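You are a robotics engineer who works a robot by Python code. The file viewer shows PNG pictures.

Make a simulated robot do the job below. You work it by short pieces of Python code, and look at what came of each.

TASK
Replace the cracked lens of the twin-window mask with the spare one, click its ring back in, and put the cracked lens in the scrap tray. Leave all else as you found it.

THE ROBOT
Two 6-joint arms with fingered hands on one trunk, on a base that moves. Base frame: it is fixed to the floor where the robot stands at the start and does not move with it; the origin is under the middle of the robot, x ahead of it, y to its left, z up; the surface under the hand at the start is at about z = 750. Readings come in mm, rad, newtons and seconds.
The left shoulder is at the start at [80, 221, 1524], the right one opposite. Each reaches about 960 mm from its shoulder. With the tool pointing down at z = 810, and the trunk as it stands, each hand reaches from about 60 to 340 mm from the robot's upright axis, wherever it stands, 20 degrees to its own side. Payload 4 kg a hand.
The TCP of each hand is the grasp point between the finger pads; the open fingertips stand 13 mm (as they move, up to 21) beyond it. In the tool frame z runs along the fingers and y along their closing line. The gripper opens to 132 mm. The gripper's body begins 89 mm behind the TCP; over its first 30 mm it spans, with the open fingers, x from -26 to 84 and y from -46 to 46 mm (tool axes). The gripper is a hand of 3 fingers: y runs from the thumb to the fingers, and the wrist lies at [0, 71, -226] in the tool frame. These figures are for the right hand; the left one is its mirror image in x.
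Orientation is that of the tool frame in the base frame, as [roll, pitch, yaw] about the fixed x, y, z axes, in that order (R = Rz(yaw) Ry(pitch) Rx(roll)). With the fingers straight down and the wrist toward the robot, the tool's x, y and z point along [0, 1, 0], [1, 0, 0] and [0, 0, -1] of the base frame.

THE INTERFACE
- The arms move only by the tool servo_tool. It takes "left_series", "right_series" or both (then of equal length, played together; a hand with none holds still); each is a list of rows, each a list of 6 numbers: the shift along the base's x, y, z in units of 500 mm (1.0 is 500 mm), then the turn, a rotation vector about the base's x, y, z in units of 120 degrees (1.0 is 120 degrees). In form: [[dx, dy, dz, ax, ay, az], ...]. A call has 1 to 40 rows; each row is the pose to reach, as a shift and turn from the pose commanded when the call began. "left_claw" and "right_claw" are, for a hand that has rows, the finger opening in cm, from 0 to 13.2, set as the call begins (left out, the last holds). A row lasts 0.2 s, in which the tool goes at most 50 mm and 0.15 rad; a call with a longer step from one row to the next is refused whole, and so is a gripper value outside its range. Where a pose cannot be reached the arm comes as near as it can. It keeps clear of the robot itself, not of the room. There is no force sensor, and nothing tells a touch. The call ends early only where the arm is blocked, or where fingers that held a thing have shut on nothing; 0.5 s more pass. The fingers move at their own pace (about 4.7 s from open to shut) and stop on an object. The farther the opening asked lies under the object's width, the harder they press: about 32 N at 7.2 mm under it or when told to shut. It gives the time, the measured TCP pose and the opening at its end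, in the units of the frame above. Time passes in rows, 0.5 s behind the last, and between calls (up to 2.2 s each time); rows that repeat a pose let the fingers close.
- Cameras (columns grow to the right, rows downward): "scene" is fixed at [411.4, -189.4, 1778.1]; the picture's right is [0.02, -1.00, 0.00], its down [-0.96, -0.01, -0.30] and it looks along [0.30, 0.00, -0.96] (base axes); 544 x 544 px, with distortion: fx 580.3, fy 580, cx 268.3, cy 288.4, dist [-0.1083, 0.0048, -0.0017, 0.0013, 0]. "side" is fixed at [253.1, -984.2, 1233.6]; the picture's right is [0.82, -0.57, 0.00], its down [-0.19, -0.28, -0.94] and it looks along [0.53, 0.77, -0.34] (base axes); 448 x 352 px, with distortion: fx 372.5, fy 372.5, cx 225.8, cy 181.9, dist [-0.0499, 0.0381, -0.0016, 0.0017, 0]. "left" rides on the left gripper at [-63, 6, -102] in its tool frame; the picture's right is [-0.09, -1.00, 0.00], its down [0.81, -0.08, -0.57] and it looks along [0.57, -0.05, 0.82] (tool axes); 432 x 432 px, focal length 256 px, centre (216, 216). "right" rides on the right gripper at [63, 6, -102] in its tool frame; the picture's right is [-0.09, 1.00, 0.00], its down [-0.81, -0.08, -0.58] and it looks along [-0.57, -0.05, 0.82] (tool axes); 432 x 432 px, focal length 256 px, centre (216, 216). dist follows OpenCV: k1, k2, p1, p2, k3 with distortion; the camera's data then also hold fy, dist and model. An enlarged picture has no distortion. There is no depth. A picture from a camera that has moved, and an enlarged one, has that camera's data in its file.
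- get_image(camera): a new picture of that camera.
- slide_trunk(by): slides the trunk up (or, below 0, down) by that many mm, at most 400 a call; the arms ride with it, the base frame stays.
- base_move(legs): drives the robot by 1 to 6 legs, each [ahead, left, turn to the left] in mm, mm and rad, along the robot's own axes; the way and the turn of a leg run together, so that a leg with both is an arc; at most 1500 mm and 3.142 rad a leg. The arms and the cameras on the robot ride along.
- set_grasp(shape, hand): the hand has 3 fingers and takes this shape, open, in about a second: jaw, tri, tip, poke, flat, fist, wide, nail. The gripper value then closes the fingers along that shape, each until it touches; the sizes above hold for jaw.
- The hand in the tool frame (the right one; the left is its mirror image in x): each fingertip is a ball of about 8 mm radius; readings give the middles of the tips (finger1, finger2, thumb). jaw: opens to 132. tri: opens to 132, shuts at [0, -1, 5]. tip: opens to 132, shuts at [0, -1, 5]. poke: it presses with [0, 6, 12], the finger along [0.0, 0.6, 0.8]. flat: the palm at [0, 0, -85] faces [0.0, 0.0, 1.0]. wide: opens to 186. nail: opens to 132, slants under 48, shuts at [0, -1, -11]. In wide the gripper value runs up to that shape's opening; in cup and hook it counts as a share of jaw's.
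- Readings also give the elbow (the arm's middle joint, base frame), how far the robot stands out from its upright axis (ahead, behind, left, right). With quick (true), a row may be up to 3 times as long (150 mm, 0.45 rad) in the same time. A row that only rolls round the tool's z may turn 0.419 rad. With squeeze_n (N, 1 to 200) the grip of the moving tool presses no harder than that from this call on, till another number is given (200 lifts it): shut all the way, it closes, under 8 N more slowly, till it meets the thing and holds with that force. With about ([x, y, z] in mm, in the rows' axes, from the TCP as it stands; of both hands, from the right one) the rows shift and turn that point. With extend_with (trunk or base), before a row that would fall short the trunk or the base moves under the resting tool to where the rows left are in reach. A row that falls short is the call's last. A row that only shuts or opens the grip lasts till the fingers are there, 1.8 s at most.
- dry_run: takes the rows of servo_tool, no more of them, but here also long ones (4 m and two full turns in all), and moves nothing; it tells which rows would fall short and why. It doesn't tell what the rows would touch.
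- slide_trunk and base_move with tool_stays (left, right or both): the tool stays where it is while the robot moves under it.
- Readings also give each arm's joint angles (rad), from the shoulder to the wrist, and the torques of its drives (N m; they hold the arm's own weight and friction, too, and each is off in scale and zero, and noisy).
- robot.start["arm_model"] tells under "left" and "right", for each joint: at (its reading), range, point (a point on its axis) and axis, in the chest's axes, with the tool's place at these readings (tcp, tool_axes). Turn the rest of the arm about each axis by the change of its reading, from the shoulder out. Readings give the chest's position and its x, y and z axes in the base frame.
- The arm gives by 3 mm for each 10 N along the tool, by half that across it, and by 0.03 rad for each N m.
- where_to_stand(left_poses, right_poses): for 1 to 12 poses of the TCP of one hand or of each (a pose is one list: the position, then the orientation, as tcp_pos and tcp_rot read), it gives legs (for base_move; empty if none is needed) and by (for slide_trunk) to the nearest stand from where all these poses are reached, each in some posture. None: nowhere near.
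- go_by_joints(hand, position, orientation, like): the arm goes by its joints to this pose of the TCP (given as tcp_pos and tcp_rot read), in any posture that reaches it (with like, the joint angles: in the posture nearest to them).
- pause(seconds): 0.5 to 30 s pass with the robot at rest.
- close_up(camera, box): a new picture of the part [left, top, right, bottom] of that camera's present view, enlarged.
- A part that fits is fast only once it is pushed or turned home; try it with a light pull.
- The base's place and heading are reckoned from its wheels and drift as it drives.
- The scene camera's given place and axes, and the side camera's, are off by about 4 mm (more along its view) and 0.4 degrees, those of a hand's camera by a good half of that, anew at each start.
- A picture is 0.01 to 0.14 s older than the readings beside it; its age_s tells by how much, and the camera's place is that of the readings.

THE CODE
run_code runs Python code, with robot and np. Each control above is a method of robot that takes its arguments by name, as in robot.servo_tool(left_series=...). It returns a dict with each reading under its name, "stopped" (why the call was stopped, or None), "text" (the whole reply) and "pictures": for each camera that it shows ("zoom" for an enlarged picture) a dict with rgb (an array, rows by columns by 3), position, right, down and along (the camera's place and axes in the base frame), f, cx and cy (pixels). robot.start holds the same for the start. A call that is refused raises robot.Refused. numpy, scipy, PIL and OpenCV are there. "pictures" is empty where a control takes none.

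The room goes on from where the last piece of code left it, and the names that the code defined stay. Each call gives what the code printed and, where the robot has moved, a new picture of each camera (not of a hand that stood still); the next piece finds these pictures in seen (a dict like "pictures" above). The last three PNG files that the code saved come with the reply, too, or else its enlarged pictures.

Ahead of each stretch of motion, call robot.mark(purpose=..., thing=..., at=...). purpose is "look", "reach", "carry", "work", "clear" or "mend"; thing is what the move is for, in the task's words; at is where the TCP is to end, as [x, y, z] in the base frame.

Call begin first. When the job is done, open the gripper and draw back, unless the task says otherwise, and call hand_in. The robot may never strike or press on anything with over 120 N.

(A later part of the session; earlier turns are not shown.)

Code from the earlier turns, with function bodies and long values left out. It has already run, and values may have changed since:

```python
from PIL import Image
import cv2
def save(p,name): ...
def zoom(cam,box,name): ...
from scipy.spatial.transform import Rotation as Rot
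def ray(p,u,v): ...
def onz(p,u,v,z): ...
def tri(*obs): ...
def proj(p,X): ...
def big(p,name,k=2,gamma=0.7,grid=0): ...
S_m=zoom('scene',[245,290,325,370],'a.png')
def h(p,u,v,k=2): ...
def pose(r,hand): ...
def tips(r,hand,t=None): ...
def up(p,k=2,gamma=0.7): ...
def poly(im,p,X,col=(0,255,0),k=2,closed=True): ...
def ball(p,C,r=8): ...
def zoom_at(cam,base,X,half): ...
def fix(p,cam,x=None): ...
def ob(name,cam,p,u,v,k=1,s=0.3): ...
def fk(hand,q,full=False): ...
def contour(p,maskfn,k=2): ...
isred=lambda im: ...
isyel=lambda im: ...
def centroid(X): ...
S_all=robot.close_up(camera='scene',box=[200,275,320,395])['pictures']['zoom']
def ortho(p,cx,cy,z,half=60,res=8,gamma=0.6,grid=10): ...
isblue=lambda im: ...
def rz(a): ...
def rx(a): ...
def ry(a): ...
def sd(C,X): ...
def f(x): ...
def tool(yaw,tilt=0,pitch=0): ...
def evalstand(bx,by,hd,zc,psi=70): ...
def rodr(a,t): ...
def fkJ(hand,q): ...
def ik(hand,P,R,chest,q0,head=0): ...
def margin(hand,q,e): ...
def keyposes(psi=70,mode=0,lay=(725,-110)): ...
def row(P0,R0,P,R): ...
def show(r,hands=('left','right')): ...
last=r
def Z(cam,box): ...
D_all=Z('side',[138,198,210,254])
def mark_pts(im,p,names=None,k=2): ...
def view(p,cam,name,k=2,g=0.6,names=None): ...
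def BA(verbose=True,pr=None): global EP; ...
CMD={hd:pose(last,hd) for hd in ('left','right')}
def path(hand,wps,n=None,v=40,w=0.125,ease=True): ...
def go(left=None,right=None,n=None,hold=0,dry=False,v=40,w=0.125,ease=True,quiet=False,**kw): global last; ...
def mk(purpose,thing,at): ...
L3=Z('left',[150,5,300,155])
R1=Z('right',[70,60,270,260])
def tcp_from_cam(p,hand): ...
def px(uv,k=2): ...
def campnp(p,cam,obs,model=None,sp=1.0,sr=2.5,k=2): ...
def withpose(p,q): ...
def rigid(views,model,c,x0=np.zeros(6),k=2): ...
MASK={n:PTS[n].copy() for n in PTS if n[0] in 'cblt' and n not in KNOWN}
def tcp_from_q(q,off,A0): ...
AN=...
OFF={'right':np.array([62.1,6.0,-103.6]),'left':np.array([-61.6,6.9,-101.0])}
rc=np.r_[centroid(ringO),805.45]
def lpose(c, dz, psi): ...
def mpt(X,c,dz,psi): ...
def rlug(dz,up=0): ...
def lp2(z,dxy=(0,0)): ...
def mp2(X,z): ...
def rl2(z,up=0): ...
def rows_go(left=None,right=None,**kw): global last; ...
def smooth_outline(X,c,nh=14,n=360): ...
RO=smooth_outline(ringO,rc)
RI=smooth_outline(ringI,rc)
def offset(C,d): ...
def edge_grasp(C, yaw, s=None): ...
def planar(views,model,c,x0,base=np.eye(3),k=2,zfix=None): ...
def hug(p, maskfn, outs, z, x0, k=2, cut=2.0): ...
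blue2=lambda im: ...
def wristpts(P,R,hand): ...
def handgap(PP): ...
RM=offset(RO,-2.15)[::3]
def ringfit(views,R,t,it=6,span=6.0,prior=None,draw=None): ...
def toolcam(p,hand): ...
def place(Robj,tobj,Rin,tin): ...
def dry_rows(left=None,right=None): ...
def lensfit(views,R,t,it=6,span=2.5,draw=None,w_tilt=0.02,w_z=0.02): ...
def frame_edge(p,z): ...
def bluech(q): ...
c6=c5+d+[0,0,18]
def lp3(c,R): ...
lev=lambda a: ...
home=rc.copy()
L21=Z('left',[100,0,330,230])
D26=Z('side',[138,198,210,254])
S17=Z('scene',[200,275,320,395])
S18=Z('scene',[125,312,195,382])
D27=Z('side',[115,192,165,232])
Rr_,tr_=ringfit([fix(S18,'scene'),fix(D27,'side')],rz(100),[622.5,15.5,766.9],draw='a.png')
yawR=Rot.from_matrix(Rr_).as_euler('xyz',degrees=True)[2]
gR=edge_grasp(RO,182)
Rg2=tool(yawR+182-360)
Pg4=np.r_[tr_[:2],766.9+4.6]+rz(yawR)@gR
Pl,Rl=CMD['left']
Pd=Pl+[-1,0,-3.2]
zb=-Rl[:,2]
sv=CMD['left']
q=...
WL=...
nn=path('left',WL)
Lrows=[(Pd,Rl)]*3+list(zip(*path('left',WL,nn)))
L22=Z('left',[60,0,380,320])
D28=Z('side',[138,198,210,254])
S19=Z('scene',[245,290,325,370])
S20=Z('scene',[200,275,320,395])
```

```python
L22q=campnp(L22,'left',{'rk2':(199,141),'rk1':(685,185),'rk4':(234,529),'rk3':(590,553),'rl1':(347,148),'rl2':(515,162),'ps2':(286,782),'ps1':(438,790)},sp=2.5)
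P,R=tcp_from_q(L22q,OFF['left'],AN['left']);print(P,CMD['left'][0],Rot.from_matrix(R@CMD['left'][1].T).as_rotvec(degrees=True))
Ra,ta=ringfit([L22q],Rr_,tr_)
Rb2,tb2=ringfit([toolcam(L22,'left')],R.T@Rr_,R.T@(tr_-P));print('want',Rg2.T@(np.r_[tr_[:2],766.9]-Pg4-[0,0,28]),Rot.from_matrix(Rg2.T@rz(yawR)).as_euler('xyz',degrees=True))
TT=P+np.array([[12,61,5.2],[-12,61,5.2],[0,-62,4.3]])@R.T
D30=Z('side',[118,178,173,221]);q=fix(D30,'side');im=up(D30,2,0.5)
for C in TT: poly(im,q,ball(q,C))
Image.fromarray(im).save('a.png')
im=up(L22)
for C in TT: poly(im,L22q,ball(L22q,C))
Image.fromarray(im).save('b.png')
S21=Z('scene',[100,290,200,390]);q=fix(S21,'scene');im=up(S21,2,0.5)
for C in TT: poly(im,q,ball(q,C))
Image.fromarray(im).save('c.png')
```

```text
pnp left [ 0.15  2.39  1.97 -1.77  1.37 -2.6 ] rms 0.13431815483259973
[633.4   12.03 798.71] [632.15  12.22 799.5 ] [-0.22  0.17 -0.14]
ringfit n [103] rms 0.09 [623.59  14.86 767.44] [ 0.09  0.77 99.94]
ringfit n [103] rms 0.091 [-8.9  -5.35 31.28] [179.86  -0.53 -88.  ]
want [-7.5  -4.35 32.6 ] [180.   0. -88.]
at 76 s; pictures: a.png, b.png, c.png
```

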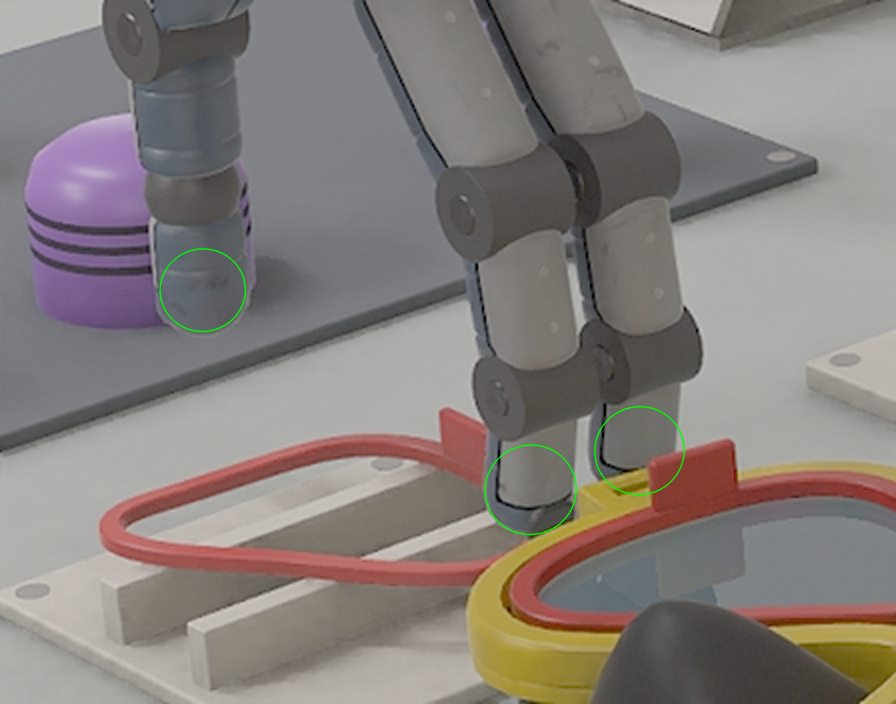

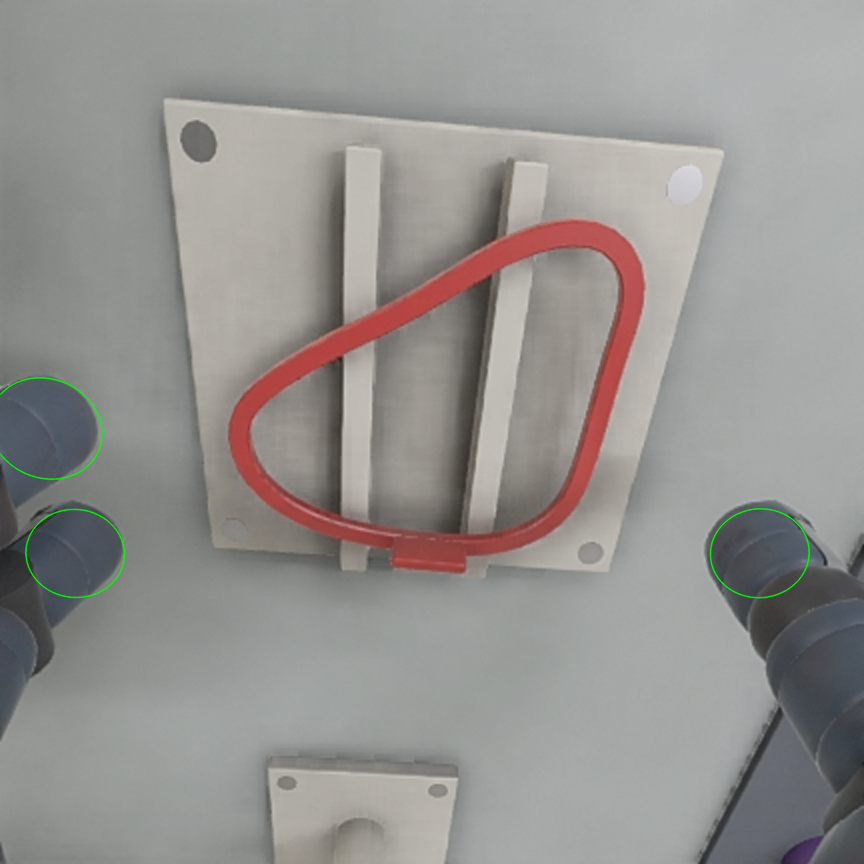

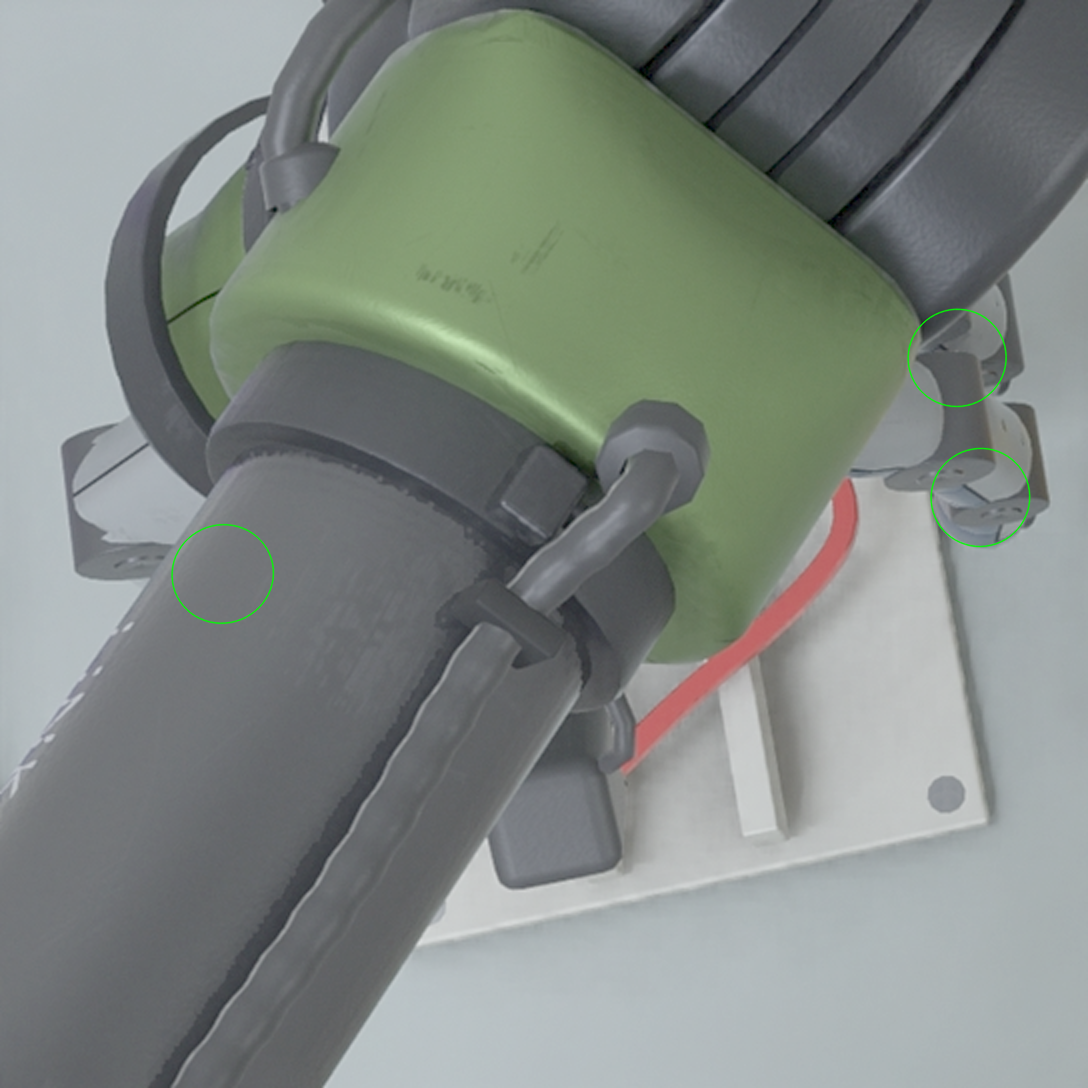

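```python
Pg5=np.r_[Pg4[:2]+[-1.4,0.4],773.2]
mk('reach','ring',Pg5)
go([(Pg5,Rg2)],n=5,left_claw=8.3)
L23=Z('left',[60,30,380,350])
Rb2,tb2=ringfit([toolcam(L23,'left')],Rb2,[-7.5,-4.4,5.5])
if abs(tb2[2]-5.2)<1.2 and abs(tb2[0]+7.5)<2:
    go([(Pg5,Rg2)],n=1,left_claw=6.3,squeeze_n=6)
L24=Z('left',[60,30,380,350])
Rb3,tb3=ringfit([toolcam(L24,'left')],Rb2,tb2,draw='a.png')
```

```text
stopped: None t 77.1 chest [231.8, -116.5, 1523.5] base [230.4, -112.3, 0.008]
left [630.3, 13.7, 773.4] [3.135, 0.006, 0.205] w 85.4 tips [[-11.6, 49.2, 5.9], [12.4, 50.7, 6.0], [-0.5, -50.0, 4.7]] 
   q [-0.452, 0.068, 0.0, 1.15, -0.534, -1.67, -0.848] tau [-1.36, 9.24, 0.46, 6.74, -0.76, -0.46, -0.05]
left meas-cmd [-0.45  1.08  0.2 ] [-0.44  0.26 -0.48]
ringfit n [103] rms 0.082 [-7.46 -4.67  4.46] [-179.85   -0.27  -88.04]
stopped: None t 78.5 chest [231.8, -116.5, 1523.5] base [230.4, -112.3, 0.008]
left [630.4, 13.8, 773.8] [3.135, 0.006, 0.205] w 65.2 tips [[-11.9, 39.6, 4.7], [11.8, 41.4, 4.9], [-0.5, -42.3, 3.9]] 
   q [-0.45, 0.068, 0.0, 1.154, -0.534, -1.672, -0.85] tau [-1.88, 9.38, 1.03, 5.68, -0.66, -0.41, 0.08]
left meas-cmd [-0.35  1.18  0.6 ] [-0.44  0.26 -0.48]
ringfit n [92] rms 0.107 [-7.64 -4.06  4.55] [179.72  -0.23 -88.69]
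at 79 s; pictures: scene, left, side, a.png
```

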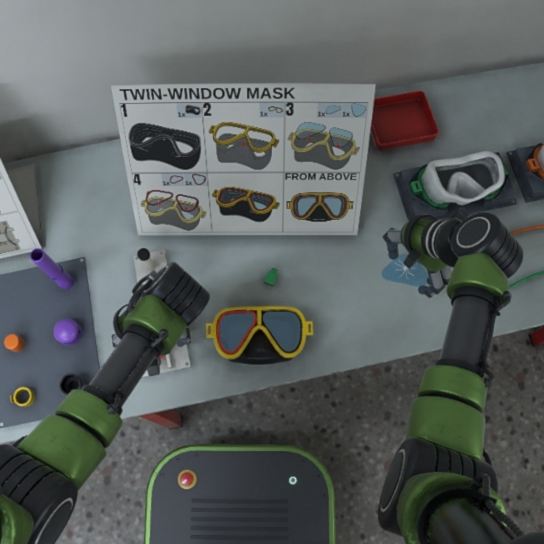

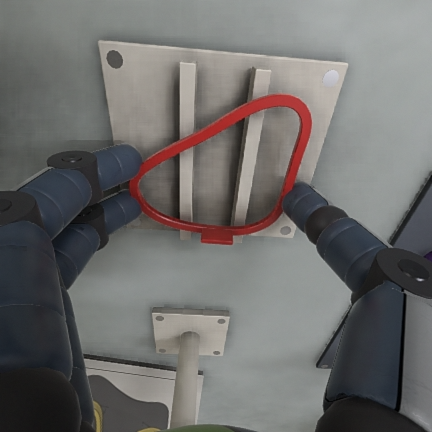

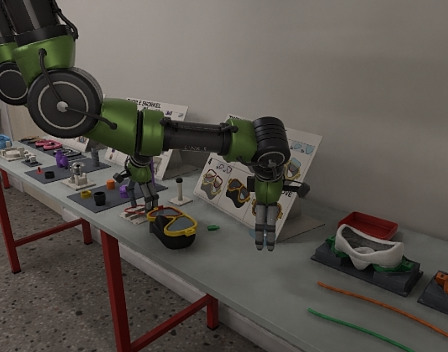

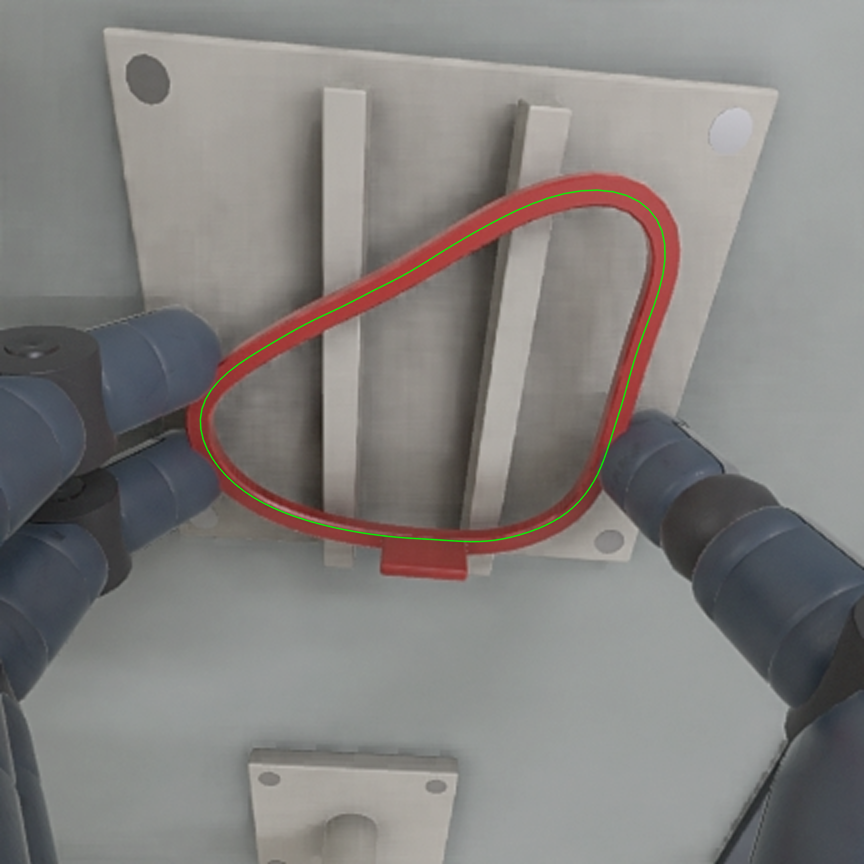

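```python
def shift_fit(A,B,maskfn,z,box):
    # planar shift and turn of a coloured part between two pictures of one camera
    cx,cy,half=box;ims=[]
    for p in (A,B):
        o=ortho(p,cx,cy,z,half,6,1.0,0).astype(np.float32);ims.append(cv2.GaussianBlur(np.clip((o[...,1]/(o[...,2]+8)-1.1)/0.8,0,1)*np.clip((o[...,1]-35)/30,0,1),(0,0),2).astype(np.float32))
    W=np.eye(2,3,dtype=np.float32);cc,W=cv2.findTransformECC(ims[0],ims[1],W,cv2.MOTION_EUCLIDEAN,(3,200,1e-7))
    uv=np.array([(cy+half-rc[1])*6,(cx+half-rc[0])*6,1]);d=(W@uv-uv[:2])/6
    print('shift',-d[::-1],'turn',-np.degrees(np.arctan2(W[1,0],W[0,0])),cc);return -d[::-1],-np.degrees(np.arctan2(W[1,0],W[0,0]))
dm,am=shift_fit(fix(S_all,'scene'),fix(S20,'scene'),isyel,807.5,(640,-172,100))
seat=np.r_[rc[:2]+dm,807.3];Rseat=rz(am)@ry(-0.68)
M7={n:rz(am)@(X-rc)+rc+np.r_[dm,0] for n,X in MASK.items()}
print('ring as found');R00,t00=ringfit([fix(S_m,'scene'),fix(D_all,'side')],np.eye(3),np.r_[rc[:2],807.3]);ringfit([fix(L3,'left')],np.eye(3),np.r_[rc[:2],807.3]);ringfit([fix(R1,'right')],np.eye(3),np.r_[rc[:2],807.3])
Pi,Ri_=place(Rseat,seat+[0,0,17],Rb3,tb3);print(Pi)
WL=[(Pg5+[0,0,22],Rg2),(np.array([632,-25,850.]),tool(-100)),(np.array([640,-150,866.]),tool(-152)),(Pi+[0,0,18],Ri_),(Pi,Ri_)]
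PP=go(WL,dry=True,v=30);handgap(PP)
for P,R in zip(*PP['left']):
    X=np.array([[12,44,15.5],[-12,44,15.5],[0,-46,14]])@R.T+P;print(X.round(0).tolist())
```

```text
shift [0.68 0.62] turn 0.0043170606 0.9873686712847045
ring as found
ringfit n [103, 78] rms 0.13 [ 646.39 -214.47  807.26] [-0.14 -0.57  0.14]
ringfit n [100] rms 0.106 [ 646.38 -214.84  806.94] [-0.53 -0.65 -0.27]
ringfit n [86] rms 0.116 [ 646.46 -214.58  808.46] [ 0.02 -0.98  0.18]
[ 643.24 -221.61  828.75]
left 20 margins [0.32 0.29 0.26 0.25 0.25 0.27 0.31 0.35 0.4  0.45 0.5  0.56 0.62 0.69 0.75 0.83 0.85 0.83 0.78 0.76] q [-0.91  0.15  0.    1.21 -0.67 -1.   -1.96]
every row is in reach
left fingertips at the last pose, as now bent (base frame): [[603.0, -210.0, 823.0], [602.0, -234.0, 823.0], [685.0, -221.0, 825.0]]
hand gap [282. 284. 286. 284. 278. 271. 262. 252. 242. 232. 223. 213. 205. 195. 172. 151. 139. 136. 136. 136.]
[[652.0, -28.0, 762.0], [628.0, -33.0, 762.0], [621.0, 58.0, 763.0]]
[[652.0, -28.0, 773.0], [628.0, -33.0, 773.0], [621.0, 58.0, 775.0]]
[[650.0, -30.0, 788.0], [626.0, -34.0, 788.0], [623.0, 57.0, 789.0]]
[[646.0, -39.0, 807.0], [622.0, -41.0, 807.0], [628.0, 50.0, 809.0]]
[[641.0, -55.0, 825.0], [617.0, -54.0, 825.0], [634.0, 36.0, 827.0]]
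[[636.0, -71.0, 835.0], [612.0, -66.0, 835.0], [640.0, 20.0, 836.0]]
[[631.0, -85.0, 839.0], [608.0, -78.0, 839.0], [646.0, 5.0, 840.0]]
[[627.0, -100.0, 842.0], [605.0, -90.0, 842.0], [652.0, -13.0, 843.0]]
[[622.0, -115.0, 845.0], [602.0, -103.0, 845.0], [658.0, -31.0, 846.0]]
[[618.0, -130.0, 847.0], [600.0, -115.0, 847.0], [664.0, -52.0, 848.0]]
[[615.0, -145.0, 849.0], [598.0, -128.0, 849.0], [670.0, -73.0, 850.0]]
[[611.0, -160.0, 850.0], [596.0, -141.0, 850.0], [674.0, -95.0, 851.0]]
[[608.0, -174.0, 850.0], [596.0, -154.0, 850.0], [679.0, -117.0, 852.0]]
[[606.0, -189.0, 850.0], [596.0, -167.0, 850.0], [682.0, -141.0, 852.0]]
[[603.0, -208.0, 847.0], [596.0, -186.0, 847.0], [685.0, -170.0, 850.0]]
[[602.0, -226.0, 842.0], [597.0, -203.0, 842.0], [688.0, -198.0, 845.0]]
[[601.0, -235.0, 835.0], [599.0, -211.0, 835.0], [689.0, -215.0, 838.0]]
[[600.0, -235.0, 828.0], [599.0, -211.0, 829.0], [689.0, -220.0, 831.0]]
[[600.0, -235.0, 817.0], [599.0, -211.0, 817.0], [689.0, -220.0, 820.0]]
[[600.0, -235.0, 812.0], [599.0, -211.0, 813.0], [689.0, -220.0, 815.0]]
at 79 s; pictures: scene, side
```

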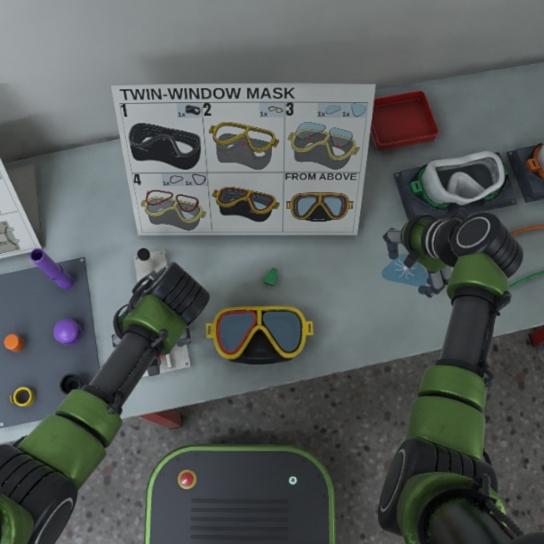

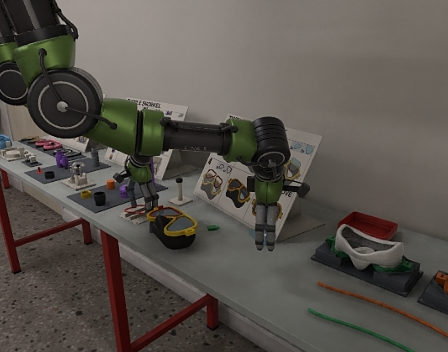

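```python
seat=np.r_[t00[:2]+dm,807.26];Rseat=R00
mk('carry','ring',Pi)
go(WL,v=30)
def look_ring(tag=''):
    global Lr,Dr,Sr
    Lr=Z('left',[60,20,380,340]);Dr=Z('side',[150,200,210,247]);Sr=Z('scene',[245,285,325,365])
    big(Lr,'a.png',2,0.6);big(Dr,'b.png',2,0.5);big(Sr,'c.png',2,0.7)
look_ring()
```

```text
stopped: None t 83.0 chest [232.0, -118.1, 1525.5] base [230.4, -112.3, 0.008]
left [643.3, -221.5, 828.6] [-3.124, 0.01, -1.557] w 65.1 tips [[-11.9, 39.6, 4.7], [11.8, 41.4, 4.9], [-0.5, -42.3, 3.9]] 
   q [-0.913, 0.143, 0.0, 1.227, -0.675, -1.007, -1.957] tau [-1.88, 11.26, 0.9, 6.84, -0.82, 0.2, 0.08]
left meas-cmd [ 0.06  0.11 -0.15] [ 0.32 -0.09 -0.53]
at 83 s; pictures: scene, left, side, a.png, b.png, c.png
```

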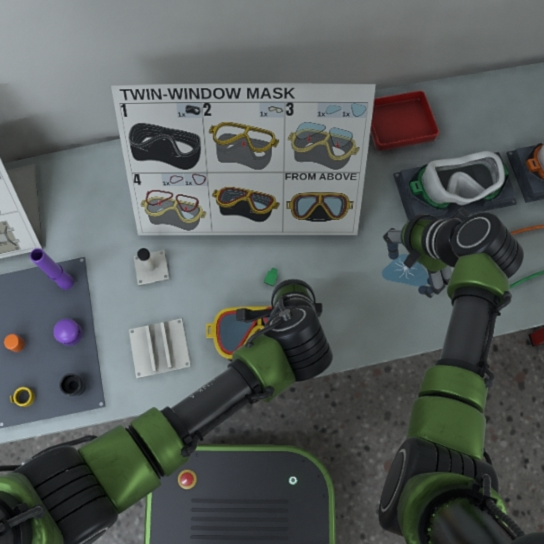

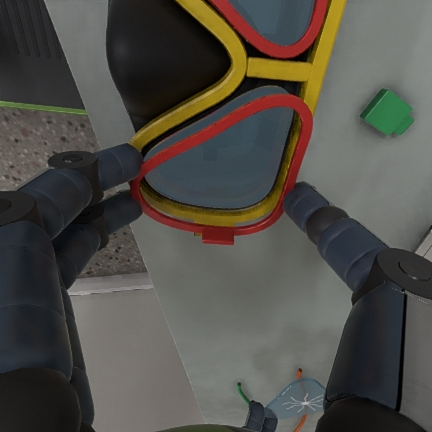

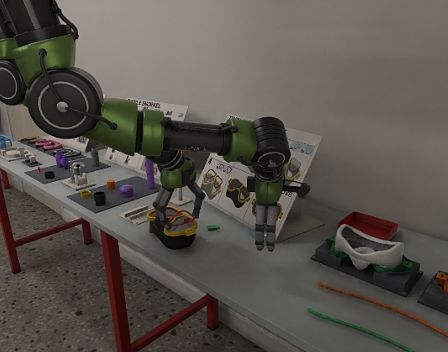

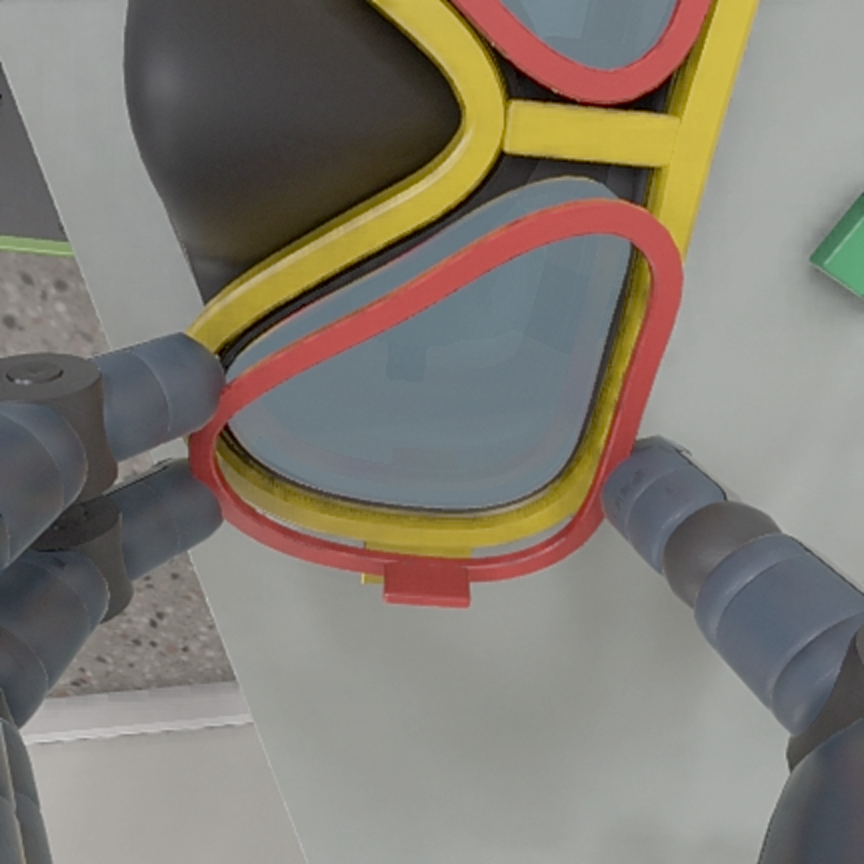

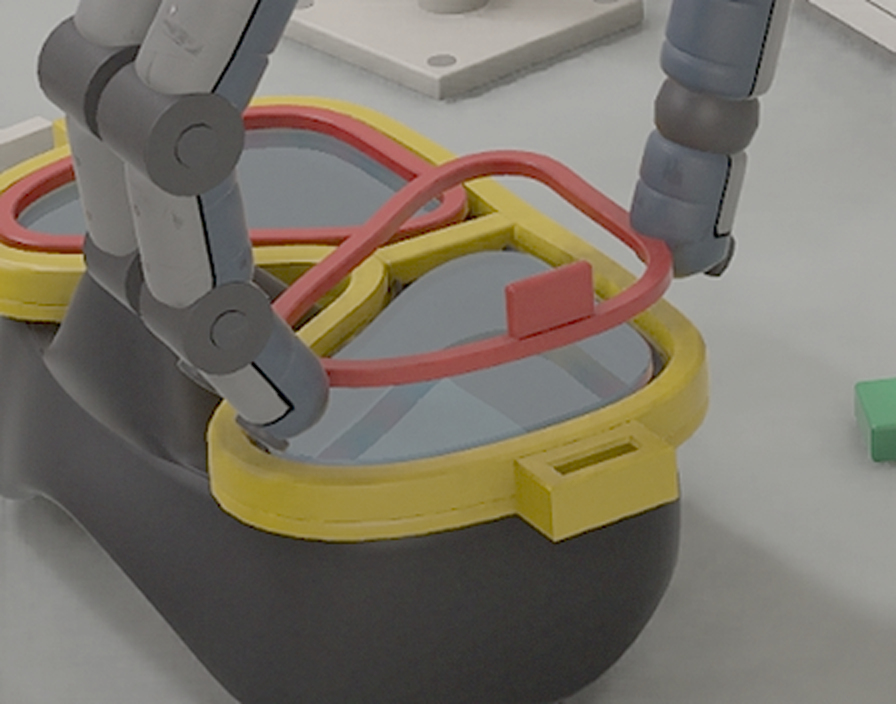

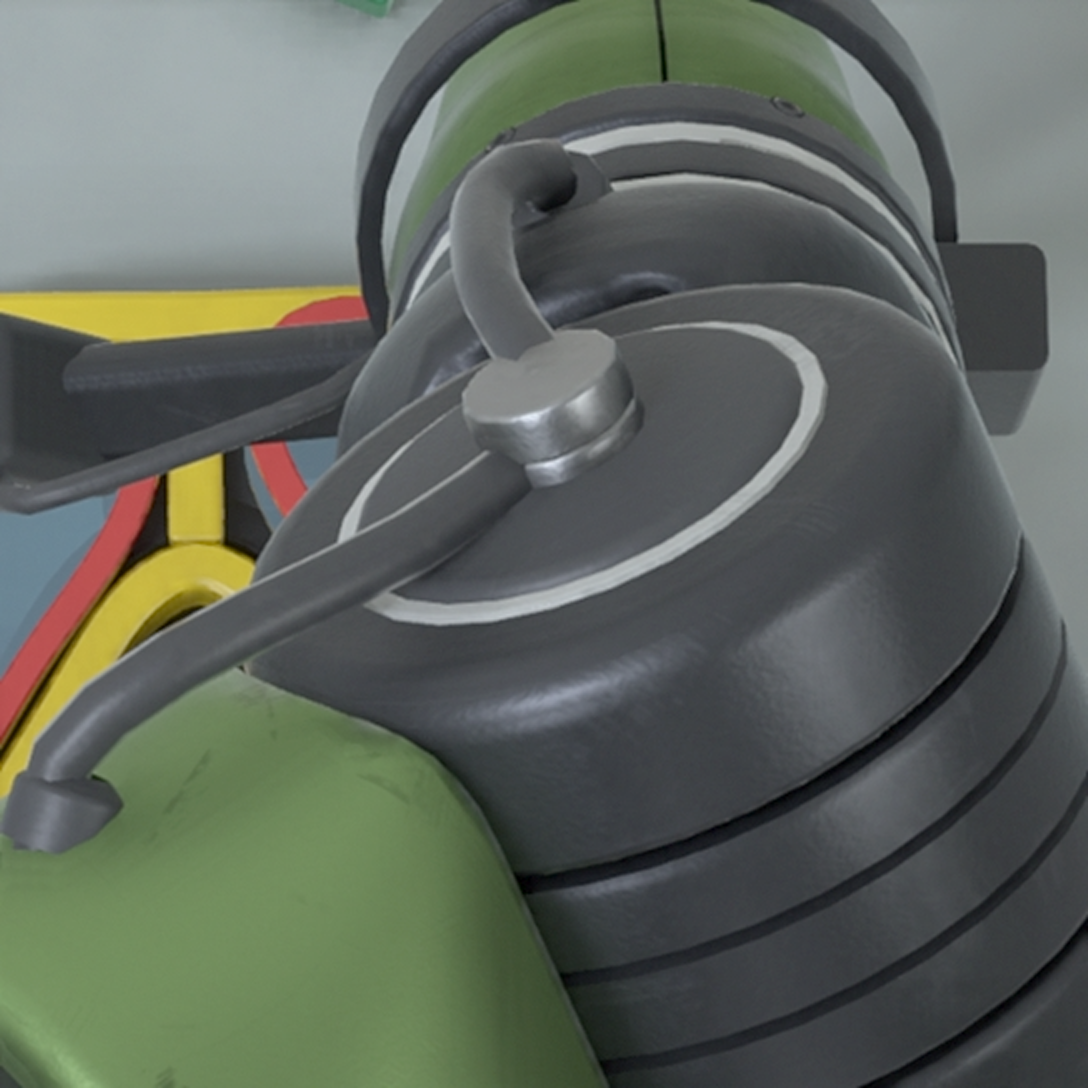

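```python
q=fix(S19,'scene')
M7['bFL']=onz(q,*px((167,274)),807.9);M7['bFR']=onz(q,*px((220,273)),807.9);M7['bNL']=onz(q,*px((170,471)),807.3);M7['bNR']=onz(q,*px((224,470)),807.3)
Rln,tln=lensfit([(bluech(q),[])],R00,np.r_[seat[:2],804.0],w_tilt=300,w_z=300,span=1.0)
def ring_state(obs,dz):
    Lq=campnp(Lr,'left',obs,M7,sp=2.0)
    P,R=tcp_from_q(Lq,OFF['left'],AN['left']);print('tcp',P,CMD['left'][0])
    a,b=lensfit([(bluech(Lq),[(420,300,170),(620,240,70),(230,410,40)])],Rln,tln,w_tilt=300,w_z=300,span=1.0);print('lens check',b-tln)
    Ra,ta=ringfit([Lq],R@Rb3,P+R@tb3,span=2.5)
    Rc2,tc2=ringfit([fix(Dr,'side'),fix(Sr,'scene')],Ra,ta,span=2.5)
    Rb,tb=ringfit([fix(Dr,'side'),Lq,fix(Sr,'scene')],Ra,ta,span=2.5,draw='b.png')
    for n,R_,t_ in (('left',Ra,ta),('fixed',Rc2,tc2),('all',Rb,tb)): print(n,'off',t_-seat,Rot.from_matrix(R_@Rseat.T).as_rotvec(degrees=True))
    im=up(Lr);poly(im,Lq,offset(RO,-0.3)@Rb.T+np.r_[tb[:2],808.0]);poly(im,Lq,offset(RO,-0.3)@Rseat.T+np.r_[seat[:2],808.0],(255,0,255));Image.fromarray(im[130:620,150:720].repeat(2,0).repeat(2,1)).save('a.png')
    im=up(Sr);poly(im,fix(Sr,'scene'),RM@Rb.T+tb);Image.fromarray(im[250:600,100:450].repeat(2,0).repeat(2,1)).save('c.png')
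    return Rb,tb,Lq
Rr1,tr1,Lq=ring_state({'bFL':(680,116),'bFR':(668,166),'bNL':(510,101),'bNR':(504,153),'lugN':(362,584)},17)
```

```text
lensfit n [120] rms 0.338 [ 647.52 -213.62  804.  ] [-0.14 -0.57  0.25]
pnp left [ 2.36  1.47  0.4  -0.18 -0.88  2.28] rms 0.06699570654797025
tcp [ 644.2  -223.91  827.18] [ 643.24 -221.61  828.75]
lensfit n [67] rms 0.176 [ 647.07 -213.72  804.  ] [-0.14 -0.57 -0.58]
lens check [-0.45 -0.1  -0.  ]
ringfit n [94] rms 0.121 [ 648.38 -216.29  822.31] [-0.86 -0.25 -0.63]
ringfit n [66, 4] rms 0.169 [ 647.86 -215.85  823.53] [ 0.31 -1.32 -0.42]
ringfit n [65, 94, 4] rms 0.234 [ 647.91 -216.01  823.55] [ 0.66 -1.01 -0.11]
left off [ 1.31 -2.44 15.05] [-0.72  0.32 -0.77]
fixed off [ 0.79 -2.   16.27] [ 0.45 -0.76 -0.55]
all off [ 0.84 -2.15 16.29] [ 0.8  -0.45 -0.23]
at 83 s; pictures: b.png, a.png, c.png
```

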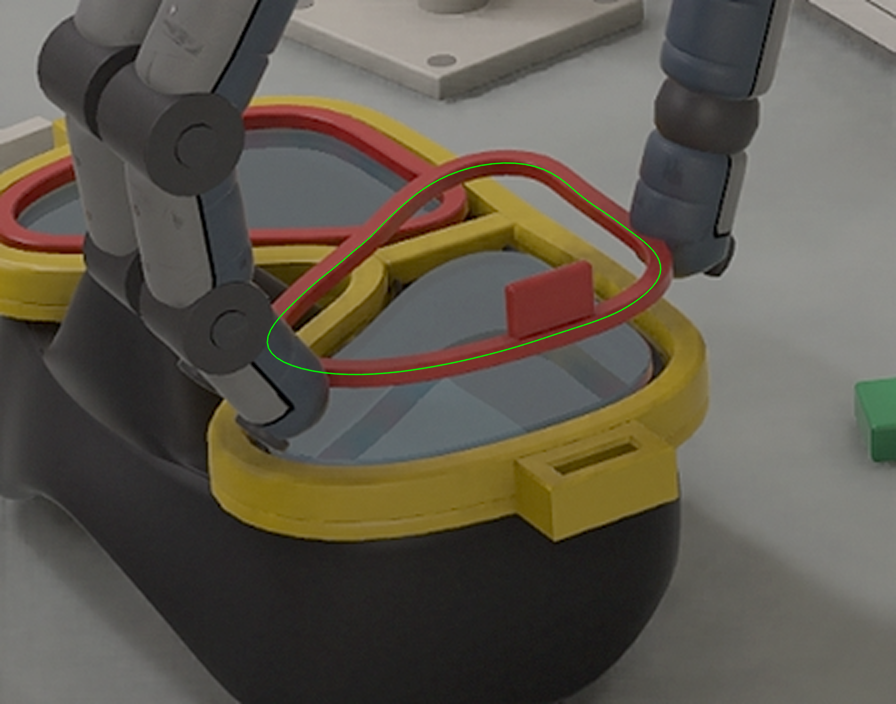

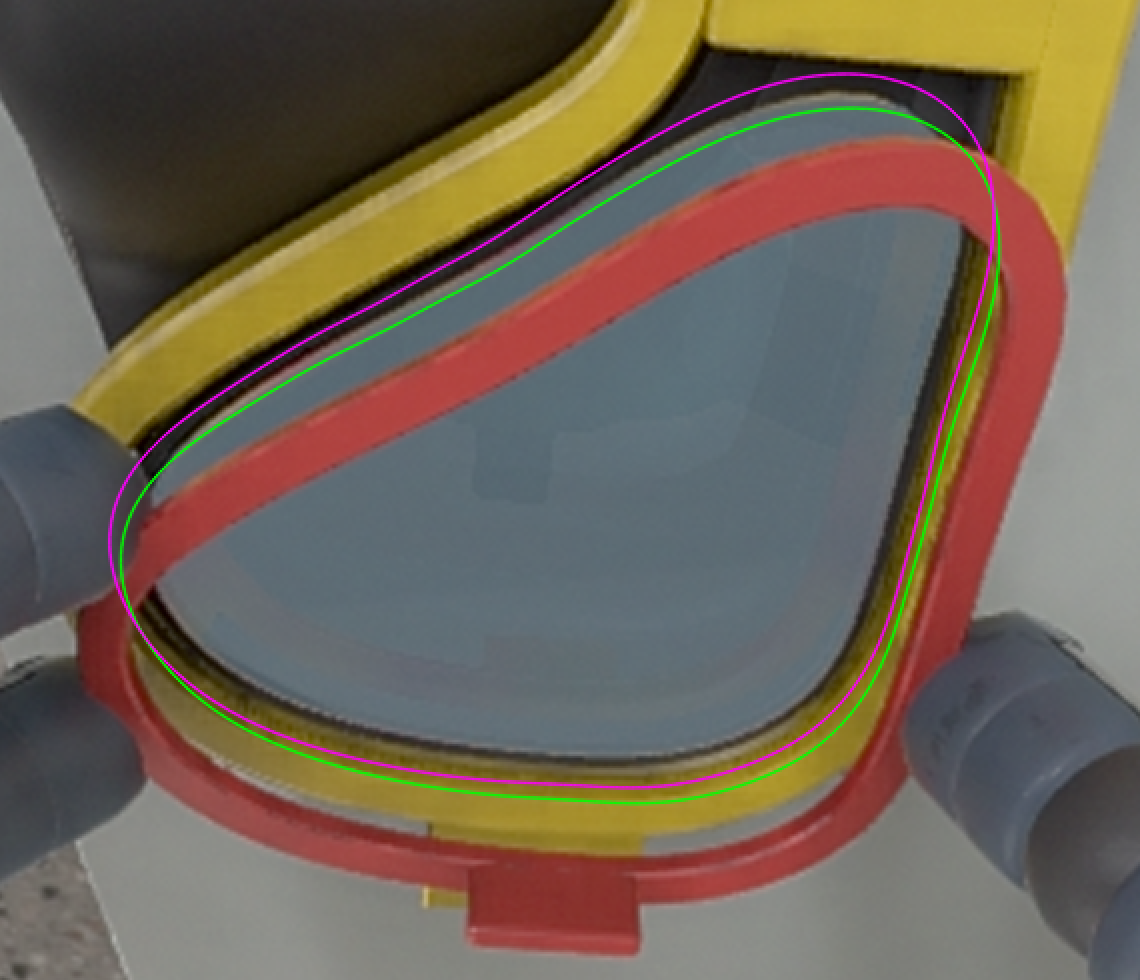

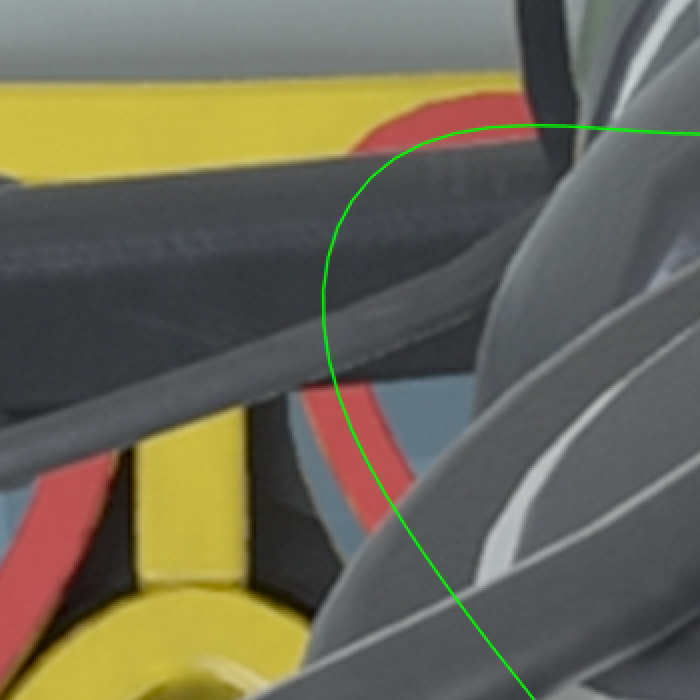

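```python
def ring_move(d,dyaw,tr):
    Pl,Rl=CMD['left'];dR=rz(dyaw);return tr+np.array(d)+dR@(Pl-tr),dR@Rl
w=ring_move([-0.85,2.35,-5.6],0.45,tr1)
mk('carry','ring',w[0])
go([w],n=3);look_ring()
```

```text
stopped: None t 83.9 chest [231.9, -118.0, 1525.5] base [230.4, -112.3, 0.008]
left [641.6, -218.9, 821.8] [-3.124, 0.011, -1.547] w 65.1 tips [[-11.9, 39.6, 4.7], [11.8, 41.4, 4.9], [-0.5, -42.3, 3.9]] 
   q [-0.909, 0.141, 0.0, 1.21, -0.682, -0.997, -1.941] tau [-1.81, 11.9, 0.72, 7.09, -0.66, 0.25, -0.01]
left meas-cmd [-0.83  0.39 -1.35] [ 0.38 -0.08 -0.41]
at 84 s; pictures: scene, left, side, a.png, b.png, c.png
```

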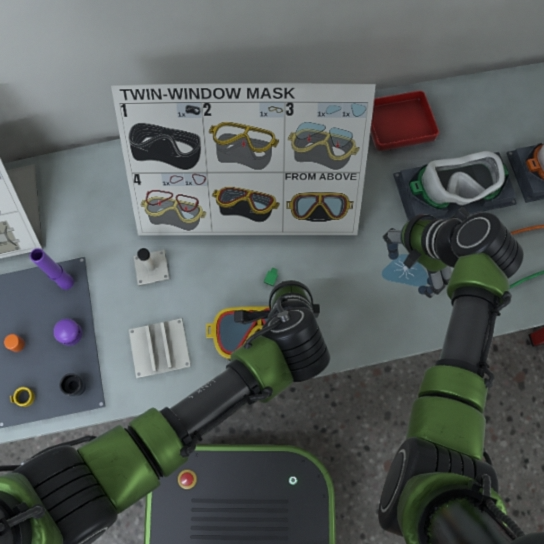

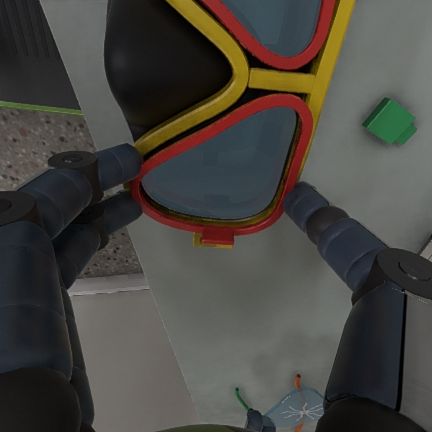

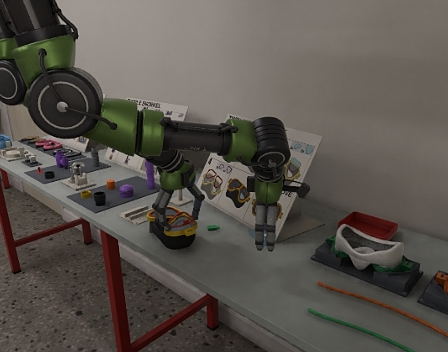

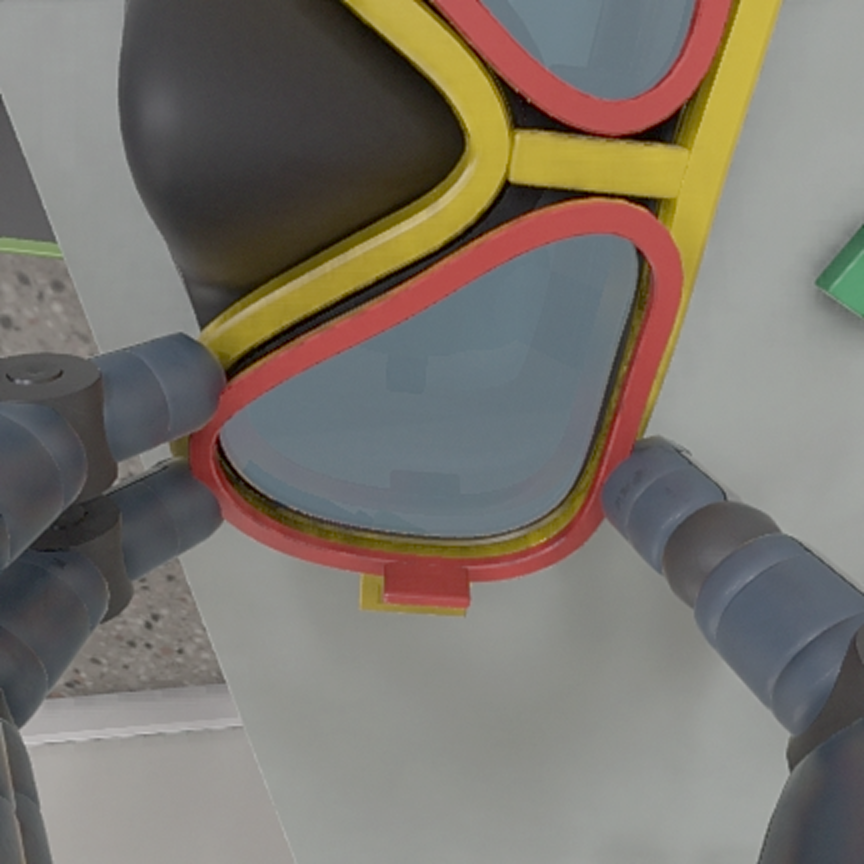

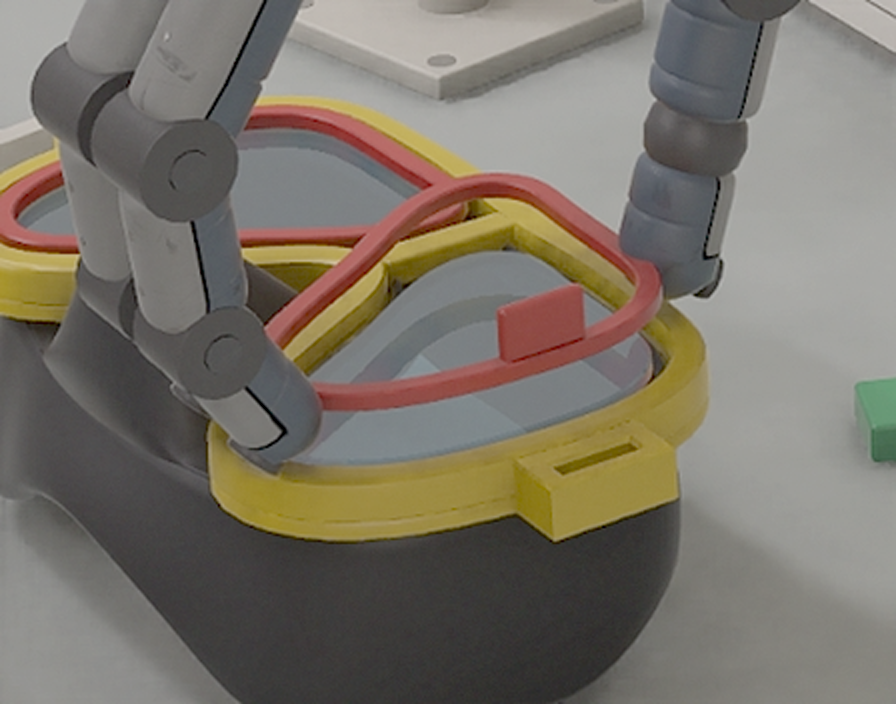

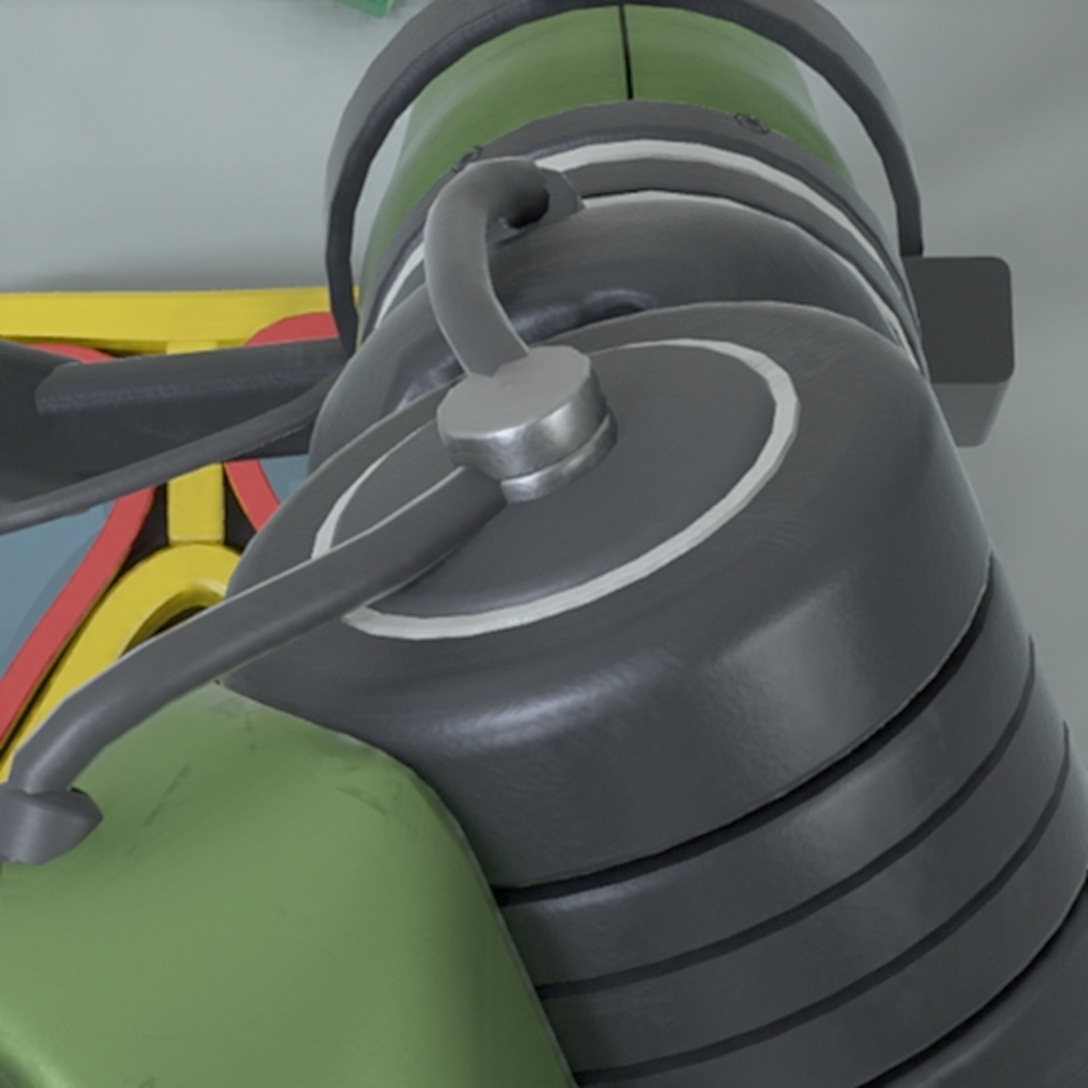

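```python
def ring_state(obs):
    Lq=campnp(Lr,'left',obs,M7,sp=2.0)
    P,R=tcp_from_q(Lq,OFF['left'],AN['left']);print('tcp',P,CMD['left'][0])
    Ra,ta=ringfit([Lq],R@Rb3,P+R@tb3,span=2.0)
    Rb,tb=ringfit([fix(Dr,'side'),Lq,fix(Sr,'scene')],Ra,ta,span=2.0,draw='b.png')
    for n,R_,t_ in (('left',Ra,ta),('all',Rb,tb)): print(n,'off',t_-seat,Rot.from_matrix(R_@Rseat.T).as_rotvec(degrees=True))
    im=up(Sr);q=fix(Sr,'scene')
    for o in (RO,RI): poly(im,q,o@Rseat.T+np.r_[seat[:2],tb[2]])
    Image.fromarray(im[250:600,100:450].repeat(3,0).repeat(3,1)).save('c.png')
    return Rb,tb,Lq
Rr1,tr1,Lq=ring_state({'bFL':(689,146),'bFR':(676,198),'bNL':(514,129),'bNR':(508,182),'lugN':(361,610),'lugF':(465,616)})
q=fix(Dr,'side')
print('tab',tri((q,*px((499,308))),(Lq,*px((384,598)))),tri((q,*px((579,286))),(Lq,*px((470,602)))),M7['tabN'],M7['tabF'])
```

```text
pnp left [ 2.92  1.79  1.27 -1.13 -1.92  3.5 ] rms 0.14362854967889144
tcp [ 643.85 -220.68  822.02] [ 642.43 -219.29  823.15]
ringfit n [96] rms 0.177 [ 648.   -212.96  816.94] [-1.11 -0.91  0.04]
ringfit n [72, 95, 4] rms 0.228 [ 647.54 -212.67  818.02] [ 0.45 -1.11  0.29]
left off [0.93 0.89 9.68] [-0.97 -0.34 -0.11]
all off [ 0.48  1.18 10.76] [ 0.59 -0.54  0.16]
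tab (array([ 640.43, -240.73,  828.83]), [0.09, 0.09]) (array([ 655.88, -240.38,  828.5 ]), [0.01, 0.01]) [ 639.76 -242.31  817.9 ] [ 655.   -241.8   817.95]
at 84 s; pictures: b.png, c.png
```

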